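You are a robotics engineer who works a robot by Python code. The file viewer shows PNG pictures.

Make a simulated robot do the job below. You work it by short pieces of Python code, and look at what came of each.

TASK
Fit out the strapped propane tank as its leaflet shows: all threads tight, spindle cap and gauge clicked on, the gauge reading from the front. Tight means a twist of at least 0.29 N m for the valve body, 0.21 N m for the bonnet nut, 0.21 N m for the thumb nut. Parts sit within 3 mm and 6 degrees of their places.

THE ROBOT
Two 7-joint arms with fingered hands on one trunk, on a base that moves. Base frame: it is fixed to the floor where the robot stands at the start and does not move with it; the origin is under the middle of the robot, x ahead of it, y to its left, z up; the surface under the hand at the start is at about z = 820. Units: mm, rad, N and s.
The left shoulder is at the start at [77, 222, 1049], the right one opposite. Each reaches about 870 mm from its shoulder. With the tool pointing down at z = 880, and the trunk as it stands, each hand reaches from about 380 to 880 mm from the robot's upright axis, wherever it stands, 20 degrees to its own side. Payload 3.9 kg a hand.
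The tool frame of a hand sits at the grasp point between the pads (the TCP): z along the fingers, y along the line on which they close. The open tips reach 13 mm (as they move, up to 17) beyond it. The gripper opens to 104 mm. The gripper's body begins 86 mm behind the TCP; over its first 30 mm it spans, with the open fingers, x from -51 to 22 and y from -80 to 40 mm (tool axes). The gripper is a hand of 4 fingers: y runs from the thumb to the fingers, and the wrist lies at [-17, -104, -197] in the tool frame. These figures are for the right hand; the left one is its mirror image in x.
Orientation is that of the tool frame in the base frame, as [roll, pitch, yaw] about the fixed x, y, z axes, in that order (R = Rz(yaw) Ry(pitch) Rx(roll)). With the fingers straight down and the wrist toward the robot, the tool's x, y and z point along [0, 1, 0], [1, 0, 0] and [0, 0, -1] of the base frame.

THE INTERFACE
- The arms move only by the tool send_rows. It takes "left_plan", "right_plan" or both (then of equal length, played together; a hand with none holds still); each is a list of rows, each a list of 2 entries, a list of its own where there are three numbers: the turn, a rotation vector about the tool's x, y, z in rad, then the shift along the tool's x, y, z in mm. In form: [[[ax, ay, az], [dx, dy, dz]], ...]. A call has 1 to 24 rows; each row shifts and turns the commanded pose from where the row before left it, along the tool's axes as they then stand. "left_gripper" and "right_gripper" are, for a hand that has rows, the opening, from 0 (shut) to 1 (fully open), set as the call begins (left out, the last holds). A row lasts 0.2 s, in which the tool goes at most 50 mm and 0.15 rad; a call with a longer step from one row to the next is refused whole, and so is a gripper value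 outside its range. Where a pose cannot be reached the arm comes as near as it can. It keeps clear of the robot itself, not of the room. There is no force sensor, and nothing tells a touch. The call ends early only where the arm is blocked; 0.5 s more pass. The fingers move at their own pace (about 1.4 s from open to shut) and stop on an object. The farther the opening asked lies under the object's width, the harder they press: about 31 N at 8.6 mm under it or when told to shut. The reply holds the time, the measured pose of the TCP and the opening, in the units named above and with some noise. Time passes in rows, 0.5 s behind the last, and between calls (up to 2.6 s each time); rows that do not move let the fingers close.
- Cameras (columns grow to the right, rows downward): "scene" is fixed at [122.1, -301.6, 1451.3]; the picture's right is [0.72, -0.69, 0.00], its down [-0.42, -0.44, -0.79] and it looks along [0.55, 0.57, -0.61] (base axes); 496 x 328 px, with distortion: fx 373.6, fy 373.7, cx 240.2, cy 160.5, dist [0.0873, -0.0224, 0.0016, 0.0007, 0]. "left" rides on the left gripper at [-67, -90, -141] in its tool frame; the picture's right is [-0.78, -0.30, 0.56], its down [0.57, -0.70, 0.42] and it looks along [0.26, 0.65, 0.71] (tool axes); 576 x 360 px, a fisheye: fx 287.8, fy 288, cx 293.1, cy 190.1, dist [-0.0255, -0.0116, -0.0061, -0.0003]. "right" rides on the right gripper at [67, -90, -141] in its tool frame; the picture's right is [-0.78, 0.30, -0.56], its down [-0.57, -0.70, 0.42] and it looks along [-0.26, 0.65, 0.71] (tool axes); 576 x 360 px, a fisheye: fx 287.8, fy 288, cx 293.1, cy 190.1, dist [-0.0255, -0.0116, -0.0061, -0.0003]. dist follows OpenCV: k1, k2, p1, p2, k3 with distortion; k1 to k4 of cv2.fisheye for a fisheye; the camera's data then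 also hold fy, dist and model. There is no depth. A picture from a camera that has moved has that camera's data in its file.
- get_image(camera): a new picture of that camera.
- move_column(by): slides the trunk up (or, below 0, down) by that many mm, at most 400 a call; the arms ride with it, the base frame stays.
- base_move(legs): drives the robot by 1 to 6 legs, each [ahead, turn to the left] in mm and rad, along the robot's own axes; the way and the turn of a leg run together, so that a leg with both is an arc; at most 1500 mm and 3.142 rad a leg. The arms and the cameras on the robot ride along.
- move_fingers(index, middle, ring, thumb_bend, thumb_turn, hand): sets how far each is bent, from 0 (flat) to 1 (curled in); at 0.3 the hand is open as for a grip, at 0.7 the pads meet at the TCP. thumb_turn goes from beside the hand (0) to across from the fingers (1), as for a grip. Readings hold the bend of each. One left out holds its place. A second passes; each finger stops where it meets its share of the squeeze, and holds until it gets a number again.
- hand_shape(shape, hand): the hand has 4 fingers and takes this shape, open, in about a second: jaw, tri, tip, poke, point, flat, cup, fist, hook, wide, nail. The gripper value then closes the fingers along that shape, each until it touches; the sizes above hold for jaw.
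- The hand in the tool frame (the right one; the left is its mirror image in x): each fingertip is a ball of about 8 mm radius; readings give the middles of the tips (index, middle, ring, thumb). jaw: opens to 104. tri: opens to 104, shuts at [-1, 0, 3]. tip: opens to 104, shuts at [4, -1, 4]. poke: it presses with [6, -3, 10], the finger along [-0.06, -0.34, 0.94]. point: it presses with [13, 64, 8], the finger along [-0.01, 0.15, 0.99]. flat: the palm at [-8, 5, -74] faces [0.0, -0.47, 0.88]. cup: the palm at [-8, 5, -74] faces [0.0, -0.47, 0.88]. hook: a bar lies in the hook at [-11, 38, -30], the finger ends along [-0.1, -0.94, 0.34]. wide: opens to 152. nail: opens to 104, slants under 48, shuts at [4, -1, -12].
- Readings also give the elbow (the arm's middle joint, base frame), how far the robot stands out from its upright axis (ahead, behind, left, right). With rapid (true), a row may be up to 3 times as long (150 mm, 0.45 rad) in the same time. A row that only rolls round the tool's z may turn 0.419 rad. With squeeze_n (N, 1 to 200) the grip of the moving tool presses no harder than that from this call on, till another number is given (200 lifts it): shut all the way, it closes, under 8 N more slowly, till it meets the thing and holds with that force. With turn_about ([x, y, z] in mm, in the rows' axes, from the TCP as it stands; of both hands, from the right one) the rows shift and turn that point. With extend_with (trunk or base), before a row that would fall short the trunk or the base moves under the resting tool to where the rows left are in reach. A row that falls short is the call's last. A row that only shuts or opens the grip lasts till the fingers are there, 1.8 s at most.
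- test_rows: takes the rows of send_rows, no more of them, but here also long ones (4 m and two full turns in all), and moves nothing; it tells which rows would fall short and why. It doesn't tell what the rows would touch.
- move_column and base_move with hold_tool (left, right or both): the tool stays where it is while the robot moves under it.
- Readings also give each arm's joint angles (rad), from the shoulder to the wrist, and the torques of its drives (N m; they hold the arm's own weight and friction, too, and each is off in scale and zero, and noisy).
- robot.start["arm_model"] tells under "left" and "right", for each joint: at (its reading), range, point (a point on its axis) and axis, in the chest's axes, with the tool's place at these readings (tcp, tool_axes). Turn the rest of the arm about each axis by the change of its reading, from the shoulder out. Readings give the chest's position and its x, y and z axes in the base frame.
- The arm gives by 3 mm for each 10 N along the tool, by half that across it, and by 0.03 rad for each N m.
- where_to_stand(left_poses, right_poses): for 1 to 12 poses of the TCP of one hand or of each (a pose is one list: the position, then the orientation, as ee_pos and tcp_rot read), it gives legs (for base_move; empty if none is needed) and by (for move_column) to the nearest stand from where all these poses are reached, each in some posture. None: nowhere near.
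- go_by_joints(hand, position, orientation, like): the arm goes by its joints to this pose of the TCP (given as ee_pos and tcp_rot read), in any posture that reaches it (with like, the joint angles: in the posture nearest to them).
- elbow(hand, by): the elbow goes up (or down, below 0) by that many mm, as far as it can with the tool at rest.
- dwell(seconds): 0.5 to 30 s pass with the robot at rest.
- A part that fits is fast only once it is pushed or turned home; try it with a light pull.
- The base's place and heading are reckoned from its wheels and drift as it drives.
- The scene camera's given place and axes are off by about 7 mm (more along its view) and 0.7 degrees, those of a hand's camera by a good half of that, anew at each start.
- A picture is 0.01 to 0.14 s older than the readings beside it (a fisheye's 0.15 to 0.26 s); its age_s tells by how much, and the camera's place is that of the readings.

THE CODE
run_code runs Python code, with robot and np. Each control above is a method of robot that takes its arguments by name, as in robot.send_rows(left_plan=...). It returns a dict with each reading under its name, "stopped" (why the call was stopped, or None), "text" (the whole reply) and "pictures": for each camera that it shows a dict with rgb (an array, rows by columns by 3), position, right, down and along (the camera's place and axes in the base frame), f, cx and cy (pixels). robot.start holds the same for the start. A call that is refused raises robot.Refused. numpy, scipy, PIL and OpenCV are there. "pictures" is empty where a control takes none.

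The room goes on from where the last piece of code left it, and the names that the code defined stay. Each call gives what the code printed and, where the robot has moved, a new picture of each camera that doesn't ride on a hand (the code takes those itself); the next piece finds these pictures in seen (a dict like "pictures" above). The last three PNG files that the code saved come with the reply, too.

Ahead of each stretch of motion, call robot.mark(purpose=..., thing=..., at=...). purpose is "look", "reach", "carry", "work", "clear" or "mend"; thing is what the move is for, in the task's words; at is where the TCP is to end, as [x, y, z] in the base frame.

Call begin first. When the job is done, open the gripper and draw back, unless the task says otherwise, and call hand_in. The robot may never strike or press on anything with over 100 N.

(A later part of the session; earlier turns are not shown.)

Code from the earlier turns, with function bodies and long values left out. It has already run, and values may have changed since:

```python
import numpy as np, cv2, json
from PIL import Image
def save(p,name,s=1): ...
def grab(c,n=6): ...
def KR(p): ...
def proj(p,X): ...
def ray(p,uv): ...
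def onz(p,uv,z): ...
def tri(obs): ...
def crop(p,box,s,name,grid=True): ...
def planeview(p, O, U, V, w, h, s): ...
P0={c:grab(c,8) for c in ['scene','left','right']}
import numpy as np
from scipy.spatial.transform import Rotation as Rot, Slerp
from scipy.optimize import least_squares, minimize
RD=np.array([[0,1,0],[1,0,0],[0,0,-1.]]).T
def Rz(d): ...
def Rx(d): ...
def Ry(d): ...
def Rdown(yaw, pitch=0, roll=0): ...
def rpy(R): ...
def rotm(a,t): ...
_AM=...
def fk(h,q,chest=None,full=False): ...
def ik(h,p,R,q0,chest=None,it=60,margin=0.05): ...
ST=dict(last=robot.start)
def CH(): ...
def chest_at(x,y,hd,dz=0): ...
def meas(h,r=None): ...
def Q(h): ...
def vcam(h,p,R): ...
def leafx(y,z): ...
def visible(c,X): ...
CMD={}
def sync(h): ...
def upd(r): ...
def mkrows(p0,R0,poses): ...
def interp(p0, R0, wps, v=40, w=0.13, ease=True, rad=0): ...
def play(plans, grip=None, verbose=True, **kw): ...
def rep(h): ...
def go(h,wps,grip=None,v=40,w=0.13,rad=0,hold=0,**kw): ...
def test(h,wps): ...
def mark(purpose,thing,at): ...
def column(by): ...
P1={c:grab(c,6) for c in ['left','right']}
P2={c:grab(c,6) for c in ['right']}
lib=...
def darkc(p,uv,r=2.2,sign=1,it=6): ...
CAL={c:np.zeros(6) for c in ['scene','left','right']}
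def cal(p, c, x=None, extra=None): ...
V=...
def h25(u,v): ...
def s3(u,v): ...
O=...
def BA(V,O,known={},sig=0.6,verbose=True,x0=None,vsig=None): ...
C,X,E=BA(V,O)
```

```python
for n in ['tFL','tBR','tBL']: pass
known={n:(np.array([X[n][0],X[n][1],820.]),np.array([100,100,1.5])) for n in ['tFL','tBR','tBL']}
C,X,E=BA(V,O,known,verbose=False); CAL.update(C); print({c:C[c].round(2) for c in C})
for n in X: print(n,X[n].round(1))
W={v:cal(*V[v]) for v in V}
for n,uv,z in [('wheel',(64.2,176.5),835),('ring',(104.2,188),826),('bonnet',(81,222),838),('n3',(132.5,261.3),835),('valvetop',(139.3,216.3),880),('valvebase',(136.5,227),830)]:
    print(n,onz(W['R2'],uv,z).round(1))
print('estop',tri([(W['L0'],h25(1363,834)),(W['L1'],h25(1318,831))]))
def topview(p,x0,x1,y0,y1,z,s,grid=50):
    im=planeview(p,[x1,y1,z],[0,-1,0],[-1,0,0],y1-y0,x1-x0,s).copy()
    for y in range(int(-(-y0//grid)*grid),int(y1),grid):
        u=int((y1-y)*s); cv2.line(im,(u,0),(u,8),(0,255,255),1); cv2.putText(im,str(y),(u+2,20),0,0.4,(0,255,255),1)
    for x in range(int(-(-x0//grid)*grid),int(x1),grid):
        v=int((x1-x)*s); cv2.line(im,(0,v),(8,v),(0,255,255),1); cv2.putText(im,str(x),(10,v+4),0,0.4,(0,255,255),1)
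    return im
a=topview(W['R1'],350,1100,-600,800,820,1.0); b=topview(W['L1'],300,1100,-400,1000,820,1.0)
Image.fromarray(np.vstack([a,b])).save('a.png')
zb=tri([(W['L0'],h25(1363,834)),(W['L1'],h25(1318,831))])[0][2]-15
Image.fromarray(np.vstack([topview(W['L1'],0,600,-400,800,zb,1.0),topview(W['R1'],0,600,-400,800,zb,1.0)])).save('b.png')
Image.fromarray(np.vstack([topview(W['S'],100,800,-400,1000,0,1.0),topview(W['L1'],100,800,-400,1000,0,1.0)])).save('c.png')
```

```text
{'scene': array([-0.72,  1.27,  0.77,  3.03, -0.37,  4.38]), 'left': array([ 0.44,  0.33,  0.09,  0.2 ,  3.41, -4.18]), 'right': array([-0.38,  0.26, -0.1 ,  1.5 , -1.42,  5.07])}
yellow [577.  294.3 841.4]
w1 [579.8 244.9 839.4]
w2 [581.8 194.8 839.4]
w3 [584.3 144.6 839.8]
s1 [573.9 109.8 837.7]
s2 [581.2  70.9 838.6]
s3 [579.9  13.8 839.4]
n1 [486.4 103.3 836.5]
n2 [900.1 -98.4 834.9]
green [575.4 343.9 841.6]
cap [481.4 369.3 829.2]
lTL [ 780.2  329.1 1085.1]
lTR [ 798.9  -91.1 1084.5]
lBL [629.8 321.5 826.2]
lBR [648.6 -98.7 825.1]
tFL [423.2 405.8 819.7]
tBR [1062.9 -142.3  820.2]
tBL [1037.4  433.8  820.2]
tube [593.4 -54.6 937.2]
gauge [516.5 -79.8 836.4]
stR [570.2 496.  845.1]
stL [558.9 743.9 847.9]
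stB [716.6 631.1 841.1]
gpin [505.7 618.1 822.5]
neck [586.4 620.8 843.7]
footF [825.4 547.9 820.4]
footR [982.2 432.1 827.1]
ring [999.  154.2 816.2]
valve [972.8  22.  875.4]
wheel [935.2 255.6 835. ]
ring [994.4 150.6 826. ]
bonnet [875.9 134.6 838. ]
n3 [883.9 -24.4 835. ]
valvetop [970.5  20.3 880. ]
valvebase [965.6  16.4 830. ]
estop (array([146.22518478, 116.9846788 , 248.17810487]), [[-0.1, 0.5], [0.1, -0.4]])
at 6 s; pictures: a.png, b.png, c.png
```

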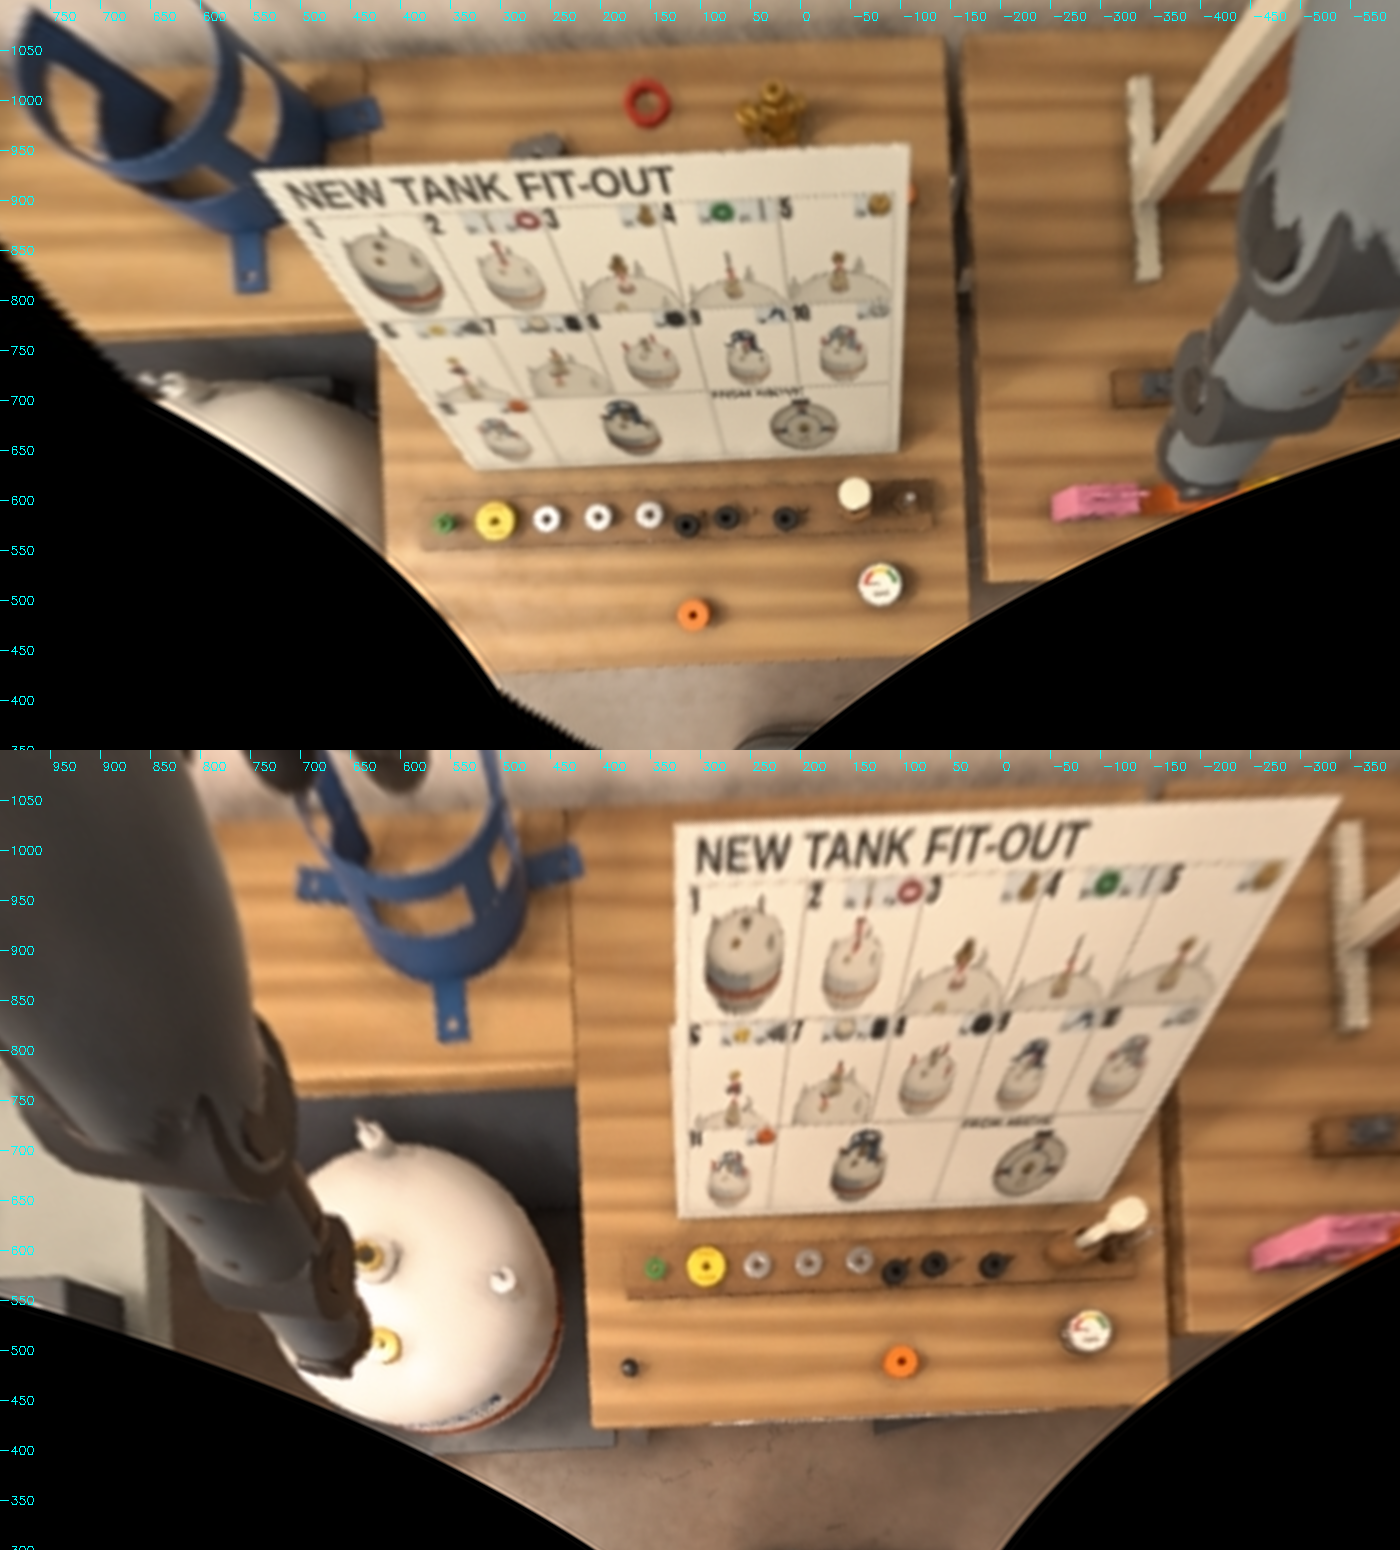

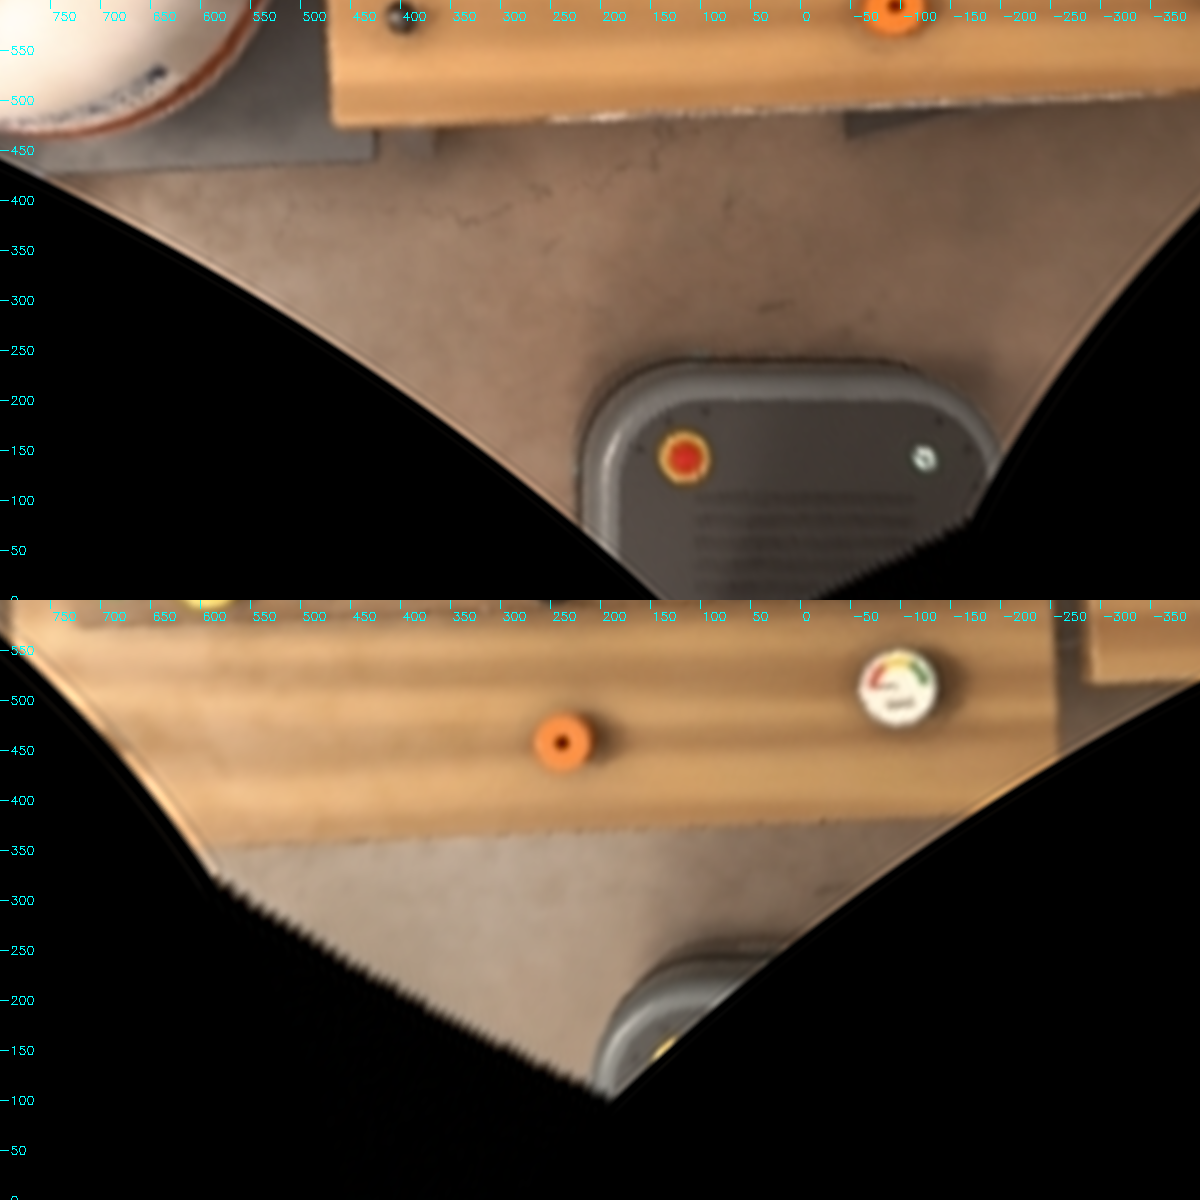

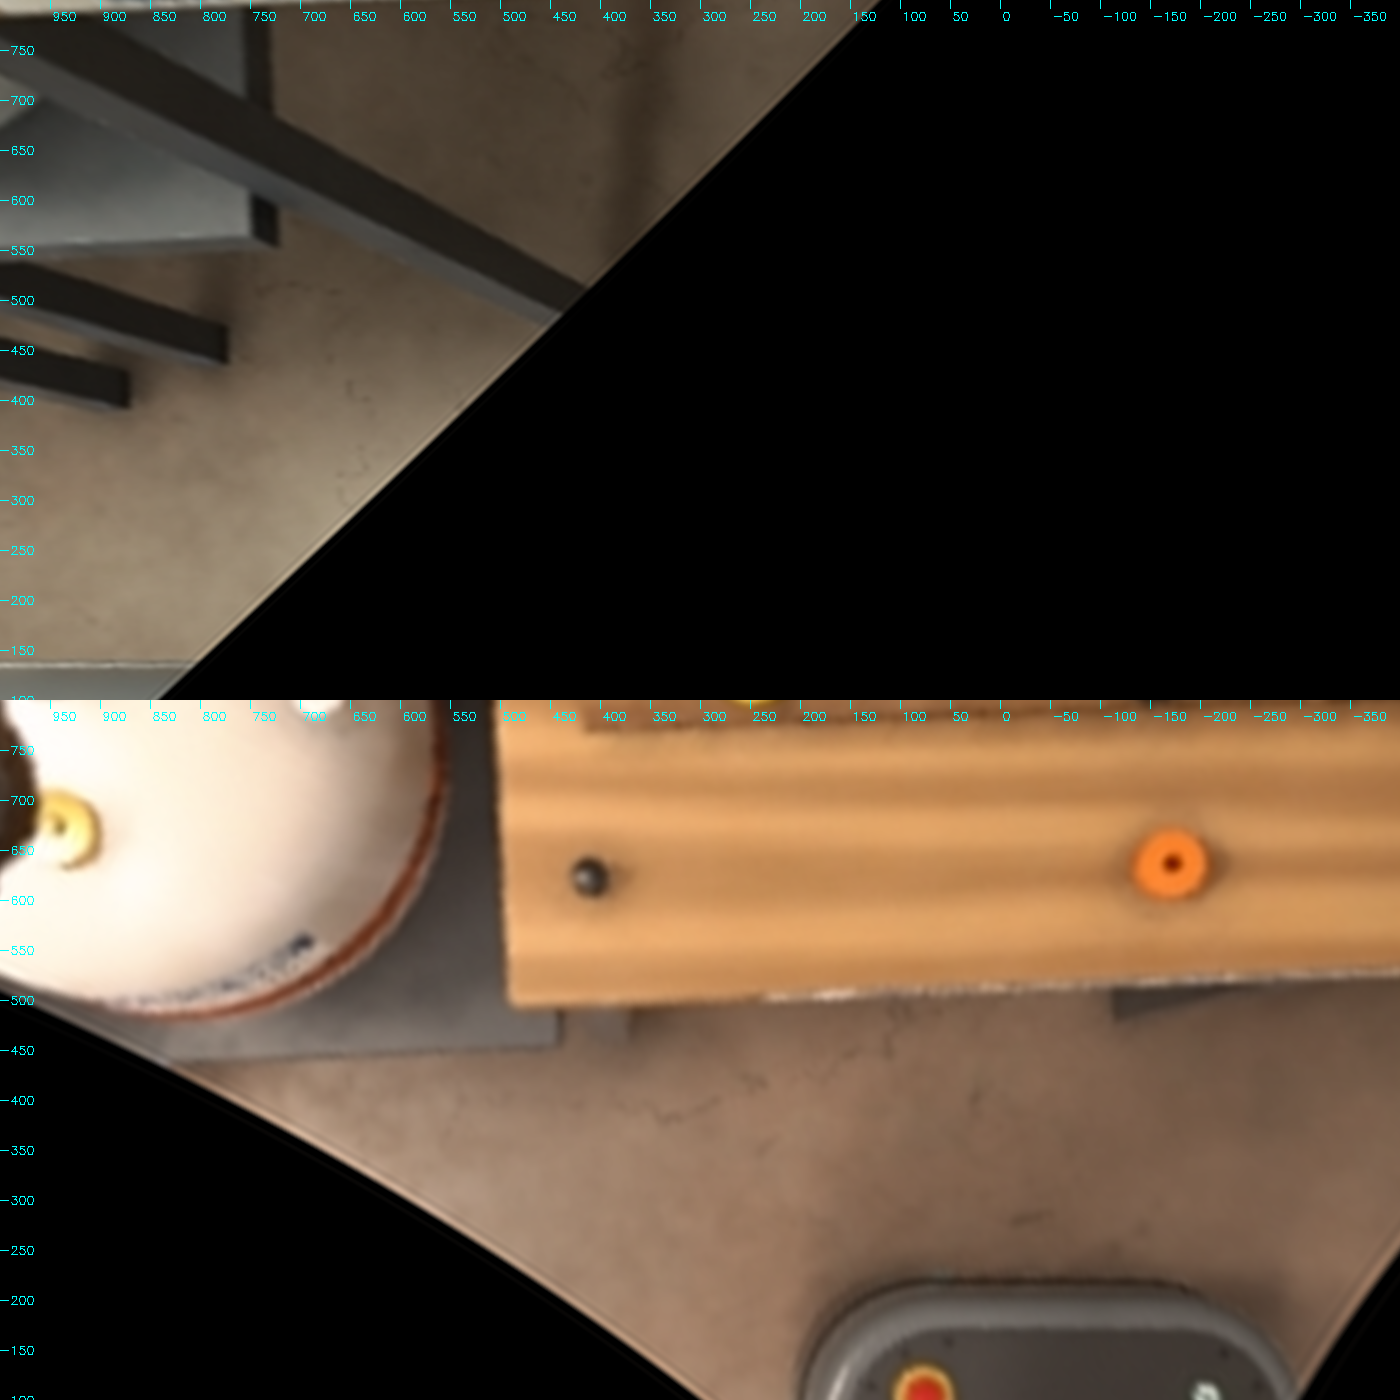

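```python
lib=r'''
def hand_spheres(h,op=60):
    s=1 if h=='right' else -1
    L=[]
    for x in (12,-11,-35):
        L+=[((s*x,op/2+8,2),9),((s*x,op/2+16,-25),11),((s*x,max(op/2+14,40),-50),12),((s*x,30,-75),14)]
    L+=[((0,-op/2-8,2),9),((0,-op/2-12,-25),11),((0,-op/2-10,-55),13),((0,-35,-85),18)]
    L+=[((s*x,y,z),22) for x in (0,-28) for y,z in ((10,-90),(-20,-110))]
    L+=[((s*-15,-50,-135),36),((s*67,-90,-141),22),((s*60,-85,-150),20),((s*30,-80,-160),20)]
    return np.array([a for a,b in L],float),np.array([b for a,b in L],float)
def arm_spheres(h,q,chest=None,op=60):
    p,R,P,A=fk(h,q,chest,True); Cs=[];Rs=[]
    for t in np.linspace(0,1,6): Cs.append(P[1]+(P[3]-P[1])*t);Rs.append(62)
    for t in np.linspace(0,1,4): Cs.append(P[3]+(P[4]-P[3])*t);Rs.append(55)
    for t in np.linspace(0,1,8): Cs.append(P[4]+(P[5]-P[4])*t);Rs.append(50)
    Cs+=[P[5],P[6]];Rs+=[55,42]
    c,r=hand_spheres(h,op)
    return np.vstack([Cs,p+c@R.T]),np.r_[Rs,r]
'''
open('lib4.py','w').write(lib); exec(lib)
im=crop(W['S'],(0,0,496,328),3,None,False).copy()
ch0=(np.array(robot.start['chest position']),np.eye(3))
for h in ['left','right']:
    c,r=arm_spheres(h,np.array(robot.start[h+'_joint angles']),ch0,104)
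    for cc,rr in zip(c,r):
        d=cc-W['S']['position']; 
        if d@W['S']['along']<0.6*np.linalg.norm(d): continue
        a=np.cross(d,[0,0,1]);a/=np.linalg.norm(a);b=np.cross(d,a);b/=np.linalg.norm(b)
        t=np.linspace(0,6.28,30)[:,None]; uv=proj(W['S'],cc+rr*(a*np.cos(t)+b*np.sin(t)))*3
        cv2.polylines(im,[uv.astype(np.int32)],True,(0,255,0),1)
Image.fromarray(im).save('a.png')
# wall distance by texture match between R1,R2,R0
def wallimg(p,d):
    u=np.array([0.044,-0.999,0]); O0=np.array([1050+d,150,0])-u*350+np.array([0,0,1200])
    return planeview(p,O0,u,[0,0,-1],600,330,0.5).astype(float).mean(2)
from scipy.ndimage import gaussian_filter as gf
for d in range(-20,101,10):
    a,b=[wallimg(W[v],d) for v in ('R1','R2')]; a=gf(a,2)-gf(a,12); b=gf(b,2)-gf(b,12)
    a=a[15:-15,70:-15];b=b[15:-15,70:-15]
    print(d,round(np.corrcoef(a.ravel(),b.ravel())[0,1],3),end='; ')
print()
print('legs',onz(W['L1'],h25(1128,778),0),onz(W['L1'],h25(1308,628),0),onz(W['L0'],h25(1338,582),0),onz(W['L0'],h25(1122,768),0))
crop(W['L0'],(400,140,576,360),5,'b.png')
```

```text
-20 0.793; -10 0.787; 0 0.679; 10 0.521; 20 0.362; 30 0.256; 40 0.222; 50 0.179; 60 0.092; 70 -0.029; 80 -0.129; 90 -0.155; 100 -0.116; 
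legs [468.08203533 373.76561354   0.        ] [ 485.86779776 -118.29513421    0.        ] [ 484.41407178 -118.77195854    0.        ] [467.30993648 363.25736346   0.        ]
at 6 s; pictures: a.png, b.png
```

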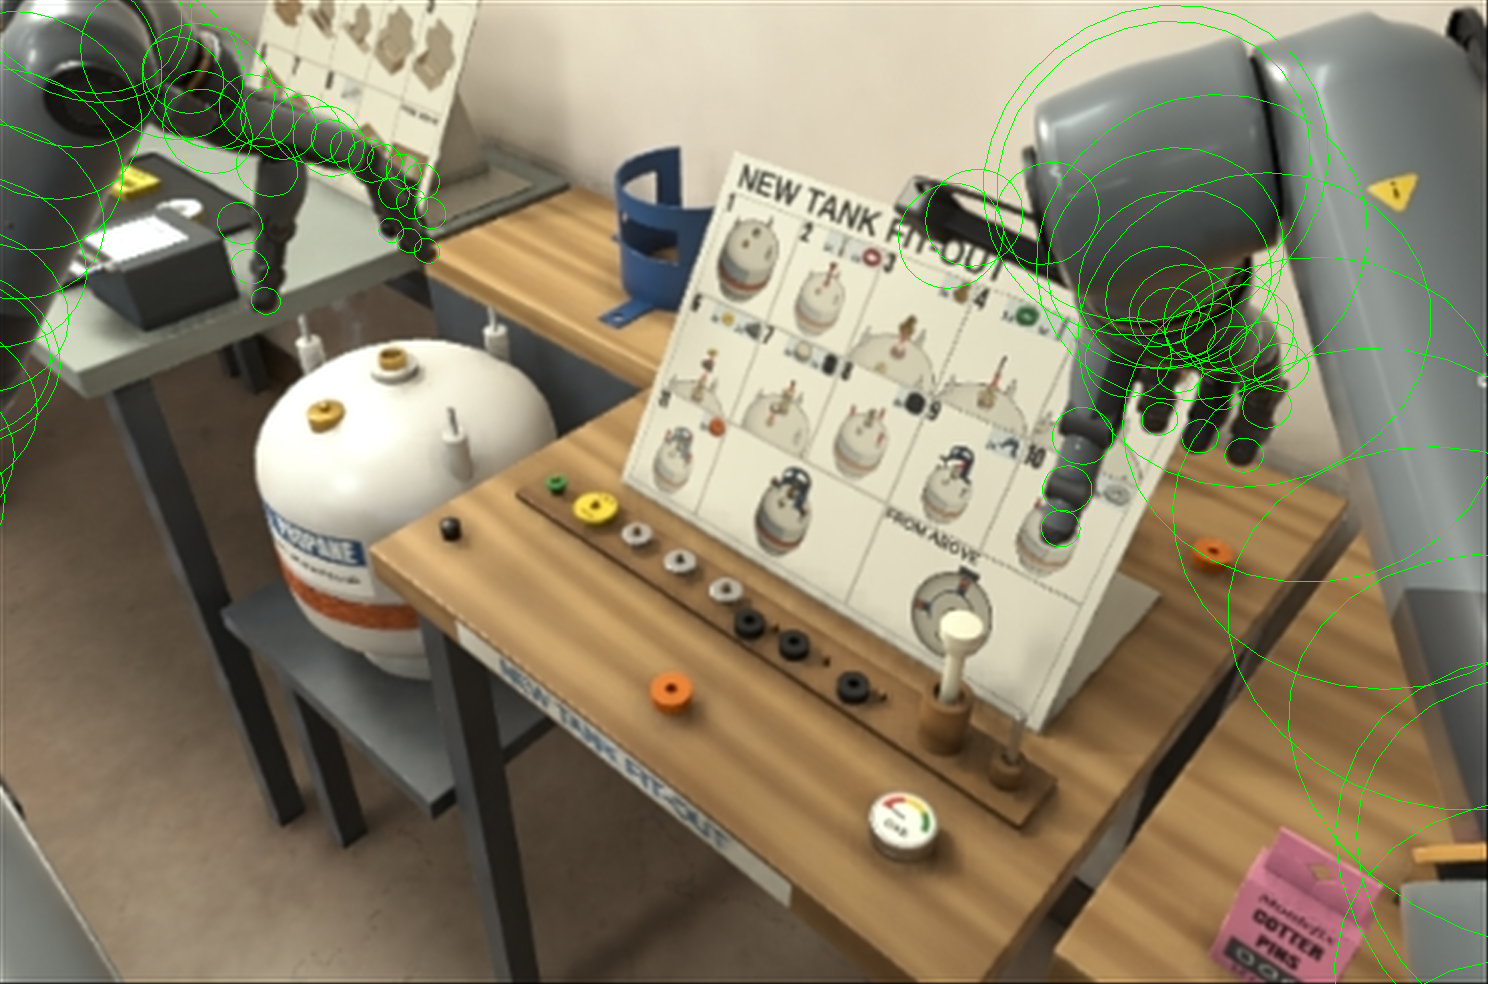

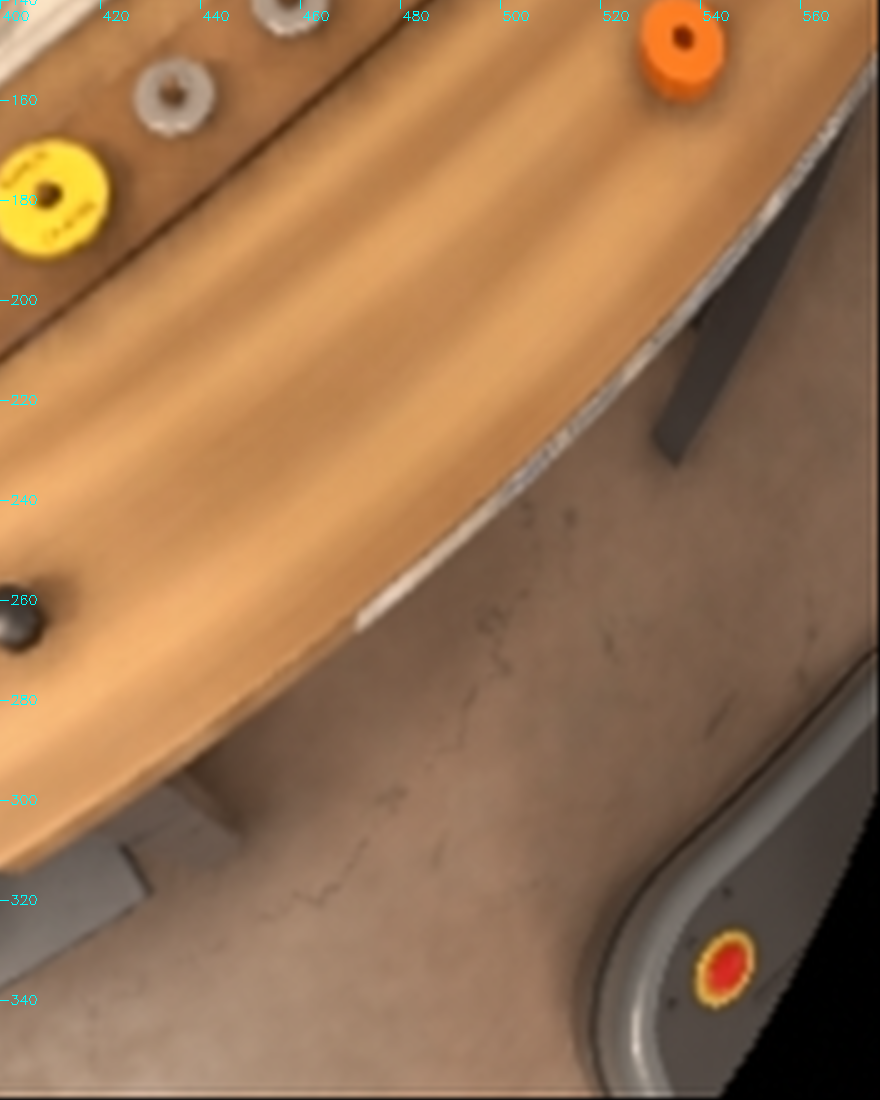

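```python
lib=r'''
def arm_spheres(h,q,chest=None,op=60):
    p,R,P,A=fk(h,q,chest,True); Cs=[];Rs=[]
    off=A[5]*(48 if h=='left' else -48)
    for t in np.linspace(0,1,6): Cs.append(P[1]+(P[3]-P[1])*t);Rs.append(62)
    for t in np.linspace(0,1,4): Cs.append(P[3]+(P[4]-P[3])*t);Rs.append(55)
    for t in np.linspace(0,1,8): Cs.append(P[4]+(P[5]+off-P[4])*t);Rs.append(52-10*t)
    Cs+=[P[5],P[6]];Rs+=[52,42]
    c,r=hand_spheres(h,op)
    return np.vstack([Cs,p+c@R.T]),np.r_[Rs,r]
def dbox(C,c,Rm,half):
    d=np.abs((C-c)@Rm)-half
    return np.linalg.norm(np.maximum(d,0),axis=1)+np.minimum(d.max(1),0)
_TL,_TR,_BL,_BR=[np.array(a) for a in ([780,329,1085.],[799,-91,1085.],[630,321.5,826],[648.6,-98.7,825.5])]
_u=(_TR-_TL)/np.linalg.norm(_TR-_TL); _v=(_TL-_BL); _v=_v-_u*(_u@_v); _v/=np.linalg.norm(_v); _n=np.cross(_u,_v)
_Rl=np.array([_u,_v,_n]).T
if _n[0]<0: _n=-_n
OBS={'leaf':((_TL+_TR+_BL+_BR)/4+_n*3,_Rl,np.array([211,151,4.])),
 'leafbase':(np.array([735,116,823.]),Rz(2.55),np.array([98,211,3.])),
 'gusset':(np.array([770,117,900.]),Rz(2.55),np.array([30,6,90.])),
 'wall':(np.array([1150,155,1000.]),Rz(2.55),np.array([100,2000,1000.])),
 'peg':(np.array([920,-640,1050.]),Rz(2.55),np.array([25,315,260.])),
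 'pink':(np.array([600,-400,860.]),Rz(2.55),np.array([25,150,70.])),
 'collar':(np.array([945,560,890.]),Rz(0),np.array([80,85,70.])),
}
def clear(h,q,chest=None,op=60,obs=None,det=False):
    C,r=arm_spheres(h,q,chest,op); obs=obs or OBS
    d={k:(dbox(C,*o)-r) for k,o in obs.items()}
    if det: return {k:(round(v.min()),int(v.argmin())) for k,v in d.items() if v.min()<80}
    return min(v.min() for v in d.values())
def selfmotion(h,p,R,chest,n=14,seed=0):
    rng=np.random.default_rng(seed); m=_AM[h]; out=[]
    for i in range(n):
        q0=m['at']+rng.normal(0,0.7,7) if i%2 else rng.uniform(m['rng'][:,0],m['rng'][:,1])
        q,e=ik(h,p,R,np.clip(q0,m['rng'][:,0]+.1,m['rng'][:,1]-.1),chest,it=40,margin=0.08)
        if e<2e-3: out.append(q)
    return out
'''
open('lib5.py','w').write(lib); exec(lib)
import time
back={'ring':(995,151,828),'valve':(966,17,845),'bonnet':(876,135,830),'wheel':(935,256,830),'n3':(884,-24,830),'n2':(900,-98,830)}
t=time.time()
for bx,dz in [(330,200),(420,250)]:
    ch=chest_at(bx,128-(475-bx)*0.044,2.5,dz)
    for n,p in back.items():
        for h in ['left','right']:
            res=[]
            for yaw in range(-90,91,30):
                qs=selfmotion(h,np.array(p,float),Rdown(yaw),ch,6)
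                res.append(round(max([clear(h,q,ch,50) for q in qs])) if qs else None)
            print(bx,dz,n,h,res)
print(time.time()-t)
```

```text
330 200 ring left [None, -6, -10, -52, -47, -45, None]
330 200 ring right [None, -45, 3, 3, -9, -8, None]
330 200 valve left [None, -20, -47, -47, -43, None, None]
330 200 valve right [-3, 23, 27, 20, 23, 27, 26]
330 200 bonnet left [0, -17, -40, -44, -41, -43, -45]
330 200 bonnet right [-1, -13, -38, -45, -28, -37, 24]
330 200 wheel left [37, 43, 33, -42, -48, -46, -44]
330 200 wheel right [None, None, -11, -3, 6, -17, -42]
330 200 n3 left [-44, -19, -45, -43, -41, None, None]
330 200 n3 right [-1, -23, -38, -45, -27, 14, 25]
330 200 n2 left [None, -40, -42, -39, None, None, None]
330 200 n2 right [32, -23, -27, -23, 19, 46, 32]
420 250 ring left [-18, -7, -10, -46, -53, -53, -30]
420 250 ring right [None, 14, 3, 3, -9, -8, -9]
420 250 valve left [11, 28, -48, -52, -49, -46, None]
420 250 valve right [-3, 49, 27, 20, 26, 27, 26]
420 250 bonnet left [21, 16, -31, -44, -41, -45, None]
420 250 bonnet right [-1, -9, -38, -45, -28, -1, 24]
420 250 wheel left [37, 43, 33, -19, -44, -47, -48]
420 250 wheel right [None, 20, 17, 10, 28, 47, 46]
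420 250 n3 left [5, 17, -35, -43, -41, None, None]
420 250 n3 right [-1, -21, -38, -44, -27, 14, 25]
420 250 n2 left [-29, -49, -46, -43, None, None, None]
420 250 n2 right [38, -10, -27, -23, 19, 46, 38]
23.326546669006348
at 6 s; pictures: none, as the robot has not moved
```

```python
lib=r'''
def bfk(h,q):
    m=_AM[h]; N=len(q); R=np.tile(np.eye(3),(N,1,1)); t=np.zeros((N,3)); P=np.zeros((N,7,3)); A=np.zeros((N,7,3))
    for i in range(7):
        a=m['A'][i]; P[:,i]=R@m['P'][i]+t; A[:,i]=R@a
        K=np.array([[0,-a[2],a[1]],[a[2],0,-a[0]],[-a[1],a[0],0]]); th=(q[:,i]-m['at'][i])[:,None,None]
        Ri=np.eye(3)+np.sin(th)*K+(1-np.cos(th))*(K@K); ti=m['P'][i]-Ri@m['P'][i]
        t=(R@ti[:,:,None])[:,:,0]+t; R=R@Ri
    return R@m['tcp']+t,R@m['T'],P,A
def bik(h,p,R,q,it=35,margin=0.08):
    # targets in the chest frame
    m=_AM[h]; lo=m['rng'][:,0]+margin; hi=m['rng'][:,1]-margin; q=np.clip(q,lo,hi)
    for k in range(it+1):
        pp,RR,P,A=bfk(h,q); e=np.c_[(p-pp)/200,Rot.from_matrix(R@RR.transpose(0,2,1)).as_rotvec()]
        if k==it: break
        J=np.concatenate([np.cross(A,pp[:,None]-P)/200,A],2).transpose(0,2,1); w=np.ones_like(q)
        for _ in range(2):
            Jw=J*w[:,None]; dq=(Jw.transpose(0,2,1)@np.linalg.solve(Jw@Jw.transpose(0,2,1)+0.002*np.eye(6),e[:,:,None]))[:,:,0]
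            w[((dq<0)&(q<=lo+1e-6))|((dq>0)&(q>=hi-1e-6))]=0
        dq*=np.minimum(1,0.4/(np.abs(dq).max(1,keepdims=True)+1e-9)); q=np.clip(q+dq,lo,hi)
    return q,np.linalg.norm(e,axis=1)
def bspheres(h,q,op=50):
    p,R,P,A=bfk(h,q); off=A[:,5]*(48 if h=='left' else -48); Cs=[];Rs=[]
    for t in np.linspace(0,1,6): Cs.append(P[:,1]+(P[:,3]-P[:,1])*t);Rs.append(62)
    for t in np.linspace(0,1,4): Cs.append(P[:,3]+(P[:,4]-P[:,3])*t);Rs.append(55)
    for t in np.linspace(0,1,8): Cs.append(P[:,4]+(P[:,5]+off-P[:,4])*t);Rs.append(52-10*t)
    Cs+=[P[:,5],P[:,6]];Rs+=[52,42]
    c,r=hand_spheres(h,op)
    return np.concatenate([np.stack(Cs,1),p[:,None]+c@R.transpose(0,2,1)],1),np.r_[Rs,r]
TORSO=(np.array([-50,0,-100.]),np.eye(3),np.array([170,130,260.]))
def bclear(h,q,cpos,Rc,op=50,obs=None):
    obs=obs or OBS; C,r=bspheres(h,q,op); N,M,_=C.shape
    ds=(dbox(C[:,5:].reshape(-1,3),*TORSO).reshape(N,-1)-r[5:]).min(1)+20
    Cw=(C@Rc.T+np.reshape(cpos,(-1,1,3))).reshape(-1,3)
    for o in obs.values(): ds=np.minimum(ds,(dbox(Cw,*o).reshape(N,M)-r).min(1))
    return ds
def scan(h,p,stand,yaws,dzs,n=10,op=50,pitch=0,obs=None,seed=0):
    rng=np.random.default_rng(seed); Rc=Rz(stand[2]); m=_AM[h]
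    G=[(y,d) for y in yaws for d in dzs for k in range(n)]
    cp=np.array([[stand[0],stand[1],1047.3+d] for y,d in G]); RY={y:Rc.T@Rdown(y,pitch) for y in yaws}
    q,e=bik(h,(np.array(p,float)-cp)@Rc,np.array([RY[y] for y,d in G]),rng.uniform(m['rng'][:,0],m['rng'][:,1],(len(G),7))*[.6,.7,.6,1,1,1,1]+[.4,.3,0,0,0,0,0])
    c=np.where(e<3e-3,bclear(h,q,cp,Rc,op,obs),-99).reshape(len(yaws),len(dzs),n)
    return c,q.reshape(len(yaws),len(dzs),n,7)
def base_clear(x,y,hd):
    pts=[]
    for (x0,x1,y0,y1) in [(466,508,370,412),(484,526,-160,-117),(440,495,415,470),(425,480,755,810),(375,430,865,930),(540,590,-260,-210)]:
        pts+=[(a,b) for a in (x0,x1) for b in (y0,y1)]
    l=(np.array(pts)-[x,y])@Rz(hd)[:2,:2]; d=np.abs(l)-[125,105]
    return (np.linalg.norm(np.maximum(d,0),axis=1)+np.minimum(d.max(1),0)-110).min()
'''
open('lib6.py','w').write(lib); exec(lib)
t=time.time()
yaws=list(range(-90,151,30)); print(yaws)
for stand in [(240,215,45),(280,170,25),(330,125,8)]:
    print(stand,'base clear',round(base_clear(*stand)))
    for n,p in back.items():
        c,q=scan('right',p,stand,yaws,[100,200,300,400],10)
        print('  ',n,c.max((1,2)).round().astype(int),c.max(2).argmax(1))
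print(time.time()-t)
```

```text
[-90, -60, -30, 0, 30, 60, 90, 120, 150]
(240, 215, 45) base clear 34
   ring [-38  14   3   3  -9  -8  -9 -60 -99] [2 0 0 3 1 1 0 0 0]
   valve [ -3  49  27  20  26  27   9 -25 -59] [3 3 0 3 2 0 1 1 0]
   bonnet [ -1  -9 -38 -45 -28  -1  24   9   1] [2 0 2 0 1 3 3 1 0]
   wheel [ 17  37  17  10  28  47  39  -5 -39] [0 1 1 2 2 3 1 2 1]
   n3 [ -1  -8 -38 -45 -27  14  25  10   2] [1 3 0 2 0 0 2 1 0]
   n2 [ 27   3 -27 -23  19  46  38   5  -7] [1 3 1 0 3 0 0 0 0]
(280, 170, 25) base clear 18
   ring [-38  14   3   3  -9  -8 -11 -60 -99] [1 1 1 3 2 1 1 0 0]
   valve [ -3  49  27  20  26  27  26 -25 -59] [1 1 1 2 2 3 0 1 0]
   bonnet [ -1  -9 -38 -45 -31  -1  24   9   1] [1 3 3 0 2 3 3 2 0]
   wheel [ 12  30  17  10  -1  45  46  -5 -39] [1 1 1 2 2 1 1 0 0]
   n3 [ -1  -8 -38 -44 -27  14  25  10   2] [1 1 3 3 1 3 2 2 1]
   n2 [ 34   3 -27 -23  19  46  38  23  12] [1 3 0 0 2 0 1 0 0]
(330, 125, 8) base clear 17
   ring [-49  14   3   3  -9  -8  -9 -99 -99] [0 1 2 1 2 1 1 0 0]
   valve [ -3  49  27  20  26  27  26 -25 -59] [1 0 1 2 0 0 1 1 0]
   bonnet [ -1  -9 -38 -45 -33  -1  24   9   1] [1 1 1 3 3 3 0 2 1]
   wheel [-99 -21   7   8  24  27  45 -10 -99] [0 0 1 2 2 1 1 0 0]
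   n3 [ -1  -8 -38 -45 -27  14  25  10   2] [1 3 2 3 3 1 3 0 2]
   n2 [ 38   3 -27 -23  19  46  38  23  12] [1 3 2 0 0 3 0 2 0]
5.1982221603393555
at 6 s; pictures: none, as the robot has not moved
```

```python
tank={'neck':(586,621,880),'stR':(570,496,850),'stB':(717,631,850),'stL':(559,744,850),'gpin':(506,618,830)}
front={'tube':(593,-55,930),'spindle':(597,-108,875),'gauge':(516,-80,830),'n1':(486,103,830),'s1':(574,110,832),'s3':(580,14,832),'w3':(584,145,835),'w1':(580,245,835),'yellow':(577,294,835),'green':(575,344,835),'cap':(481,369,828)}
OB2={k:v for k,v in OBS.items() if k!='collar'}
yaws=list(range(-90,181,15))
def show(h,stand,D,dzs,br,n=10,th=8):
    for nme,p in D.items():
        c,q=scan(h,p,stand,yaws,dzs,n)
        if br: c=np.where(np.sign(q[...,5])==br,c,-99)
        print('%8s'%nme,' | '.join(''.join('#' if v>th else ('+' if v>-10 else '.') for v in c[:,j].max(1)) for j in range(len(dzs))))
stand=(245,220,45); print(base_clear(*stand)); print(yaws)
for h,br in [('right',-1),('right',1)]:
    print(h,br); show(h,stand,{**tank,**front,**back},[50,150,250,350],br,14)
print('left'); show('left',stand,{**tank,**front},[50,150,250,350],-1,14)
```

```text
27.336615820209147
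[-90, -75, -60, -45, -30, -15, 0, 15, 30, 45, 60, 75, 90, 105, 120, 135, 150, 165, 180]
right -1
    neck #.##.########+##### | #.###.#####.####### | ...################ | ....#######+######.
     stR #.##.##.+..#######. | ##....############# | .##..############## | ##+.##.#.##+#######
     stB ..##.###########.+# | ..################. | ....#############.. | ......#########....
     stL .....#############. | ......###########.. | .......#########... | ..........###......
    gpin #.##.####.######### | ##.#..#####.####### | ...################ | .....###.##.######.
    tube .......#######.#... | ......###...####### | ....####.########## | ##.##.##+.+.#######
 spindle .....#######.#.+... | ....##########+##.# | #######...+######## | ##.##.##+##########
   gauge .......#..##.#..... | ....##......##+#### | ######....######### | ##.####+..##+######
      n1 ................... | ............#...... | ....+##########..## | ++..+#########.####
      s1 ...............+... | ...........####+... | ...######++######## | #########++###+####
      s3 ...............+... | ...........####+### | ########+++.####### | ########+++########
      w3 ...............+... | ............+##+..+ | .#.####++++++####++ | #######++++++####++
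      w1 ................... | ............+.#.#.. | .######++++++####++ | #+####+++++++####++
  yellow #................+. | ##.............#.++ | .######++.++#.###+. | #..###.+.+++#####++
   green ...#............#++ | ##.#..+......#.##+# | .######++.#######+. | #..###.++########+#
     cap ..+#............### | ##.#............### | .####..#+.##+.##### | #..##.#+.##+#######
    ring ........+..+....... | ..+........+....... | ...+.++++.+++...... | ...+++.++.+........
   valve ........##..#+..... | ...##.+.##+#++..... | +....+.######+..... | +.....#####........
  bonnet ............+##+... | ..........++++#++.+ | ..........+####.++. | ..........+####++.+
   wheel ###.+.......+#+.... | .##.+......#.++.... | #+++....+.####+.... | +.......######.....
      n3 ............###++++ | ...........##+#++++ | .........+####..+++ | .........+###......
      n2 ........+#####+.... | .......+#######.#+. | .......+#####+..... | .......+###........
right 1
    neck ##########+.#+#.#+# | ################### | ..################# | ....##############.
     stR ########+#..+##.#.# | ##########+####+#.. | ####.#############+ | ###########.#######
     stB .#########..#.+.### | ..########.####.##. | ....########.#+##.. | ......#####.##.....
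     stL .....######.#####.. | ......####.######.. | .......#########... | ..........#.#......
    gpin ##########+####.### | #########.######### | ...#####.########## | ......############.
    tube ........########### | ..........#####.### | ..........######### | ##...##############
 spindle ........#####+##.## | ........#+######### | ##...############## | ##...#.####.#######
   gauge ...........###.#### | ........#.######### | #....############## | ###..#.############
      n1 ................... | .................## | #+......#.######### | #+..+#.#.##########
      s1 ..............##+.+ | ............#####+# | ####.#....+#######+ | ######.##++########
      s3 ...........######## | ............####### | ####....+++######## | ####.#.#+++########
      w3 ..............#+... | ##..........+####.+ | .###.#....++.####+. | ######.+.++++####++
      w1 #.............#.... | ++#.##......+##+... | ####.##+..+++###+.. | #######+.++++####++
  yellow #++##.........#.... | ++#.###.....####... | ####.##+..++###+#.. | #######+...+#####++
   green #.+####......##.... | ++####+++...###+... | ####.##+...####+... | #######++..######++
     cap #+######......###.# | +##.######...####+# | ####.######.####### | ##########..#######
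    ring ..++++++....+...... | ..#.+++++.+++...... | ..#++++++..+....... | ..#+++++...........
   valve +++##+...++++...... | +##.###+.+++++..... | +#######...#....... | +#######...........
  bonnet +................++ | ..+............++++ | +++...........+++++ | +++..........+.++++
   wheel #.##............... | +##.#+.#.+..#+..... | ####+###.#.+.++.... | +#########.++#.....
      n3 +........+###+#+.++ | ++.......+###++++++ | +#+.......###++++++ | +#+......++.+......
      n2 +++....+.#######+++ | #+......#######+.++ | ##+....+#####.....+ | ##+....+###........
left
    neck ##############.#### | ###########.###..## | ################..# | ##.##########+####.
     stR ##############.#.## | ###########.##.#### | ##############...#. | #############.###.#
     stB .#############.#... | ..#############.... | ...###########..... | .....#######.......
     stL ##############.###. | ###########+######. | .#################. | ...#############...
    gpin ##############..### | ###########.###..## | ###############..## | #############.#####
    tube ................... | ................... | ................... | ...................
 spindle ................... | ................... | ................... | ...................
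   gauge ................... | ................... | ................... | ...................
      n1 #+................. | +++................ | ..+................ | .++................
      s1 ###++..+........... | ##..+.............. | .##+++............. | .##+...............
      s3 .#++............... | ................... | ................... | ...................
      w3 #++++.++........... | #++.+.++........... | #++++++............ | .+++...............
      w1 #+++++##..##..#..++ | #+++++##+.#........ | .+++++##+.#........ | .+.+++.#.+.........
  yellow #+++++##..##.+#+.#+ | #++++.###+#...#++#+ | #+++++###.###...... | .+.+++.#.###.......
   green #++#####..##.##+##+ | #++########....+##+ | #++######.###..+.#+ | #++###.#.####......
     cap ###.#........###### | #####.#..++..###### | #########.++##.#... | ########.##+#.#####
at 6 s; pictures: none, as the robot has not moved
```

```python
lib=r'''
def track(h,q,poses,chest=None):
    out=[]
    for p,R in poses:
        q,e=ik(h,p,R,q,chest,margin=0.03); out.append((q,e))
    return out
def elbow_of(h,q,chest=None): return fk(h,q,chest,True)[2][3]
'''
open('lib7.py','w').write(lib); exec(lib)
q0=np.array([1.534,1.038,-0.787,1.484,-1.89,1.644,-2.438])
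tr=track('right',q0,interp(np.array([605,-123.3,1420.1]),RD,[([775,-130,1375],Rdown(2,6))]))
print(tr[-1][0].round(2),Q('right').round(2),elbow_of('right',tr[-1][0]).round(),ST['last']['right_elbow'])
pT=np.array([585,-70,1130.]);RT=Rdown(15)
for q in selfmotion('right',pT,RT,CH(),24):
    if q[5]<0:
        path=[Q('right')+(q-Q('right'))*t for t in np.linspace(0,1,25)]
        print(q.round(2),elbow_of('right',q).round(),round(min(clear('right',a,None,104) for a in path)),np.array([fk('right',a)[0] for a in path]).max(0).round())
```

```text
[ 1.58  0.71 -0.86  0.8  -2.04  1.26 -2.8 ] [ 1.59  0.72 -0.88  0.8  -2.03  1.26 -2.79] [ 365. -301. 1446.] [365.9, -301.1, 1448.4]
[ 1.01  0.98 -1.14  2.04  0.73 -1.18  1.1 ] [ 299. -409. 1319.] 128 [ 774.   65. 1540.]
[ 2.16  0.84 -2.48  2.02  0.71 -0.42  1.96] [ 315. -305. 1564.] 138 [ 774.  173. 1434.]
[ 0.88  0.89 -0.99  2.02  0.68 -1.27  1.01] [ 291. -400. 1282.] 127 [ 774.   64. 1541.]
at 6 s; pictures: none, as the robot has not moved
```

```python
mark('reach','dip tube',[593,-55,931])
try:
    r=upd(robot.go_by_joints(hand='right',position=pT.tolist(),orientation=rpy(RT),like=[1.15,1.0,-1.3,2.04,0.78,-1.08,1.2]))
    CMD['right']=(pT,RT); rep('right')
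    r=upd(robot.hand_shape(shape='tri',hand='right')); print(r['text'])
    P3=grab('right',6); save(P3,'a.png',2.5)
except robot.Refused as e: print('refused',e)
```

```text
right t 11.0 pos [ 584.5  -70.7 1129.1] err [-0.5 -0.7 -0.9] rot err [ 0.3  0.3 -0.1] w 103.4 q [ 1.09  1.01 -1.25  2.04  0.76 -1.12  1.16]
time: 11.9
left_ee_pos: [456.7, 399.0, 1396.7]
left_tcp_rot: [3.14, 0.0, 1.571]
left_gripper_width: 103.6
left_shape: jaw
left_bend: [0.3, 0.3, 0.3, 0.3, 0.98]
left_fingertips: [[-11.5, 58.8, 3.0], [11.4, 60.1, 4.5], [34.3, 60.1, -0.4], [0.3, -60.2, 0.9]]
left_joint angles: [0.354, 1.189, 0.508, 2.18, 1.316, -1.939, 0.494]
left_joint torques: [10.58, 9.92, 4.85, 0.57, -0.69, 0.93, 0.0]
left_elbow: [161.6, 490.8, 1306.8]
right_ee_pos: [585.0, -70.6, 1129.6]
right_tcp_rot: [-3.14, -0.002, 1.833]
right_gripper_width: 103.8
right_shape: tri
right_bend: [0.3, 0.3, 0.91, 0.3, 0.98]
right_fingertips: [[12.2, 58.4, 2.8], [-11.0, 60.0, 3.6], [-30.5, -7.9, -48.2], [0.5, -59.2, 0.2]]
right_joint angles: [1.093, 1.012, -1.248, 2.039, 0.759, -1.119, 1.159]
right_joint torques: [12.91, 4.13, 9.92, 1.12, -1.42, 0.23, 0.08]
right_elbow: [302.7, -409.7, 1345.9]
trunk travel left (down, up): [-830.0, 110.0]
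robot x, y, heading: [3.3, 0.4, 0.0]
stands out: [666.0, 235.0, 568.0, 475.0]
chest position: [0.0, -2.0, 1379.7]
chest axes: [[1.0, 0.0, -0.0001], [0.0, 1.0, -0.0001], [0.0001, 0.0001, 1.0]]
at 12 s; pictures: scene, a.png
```

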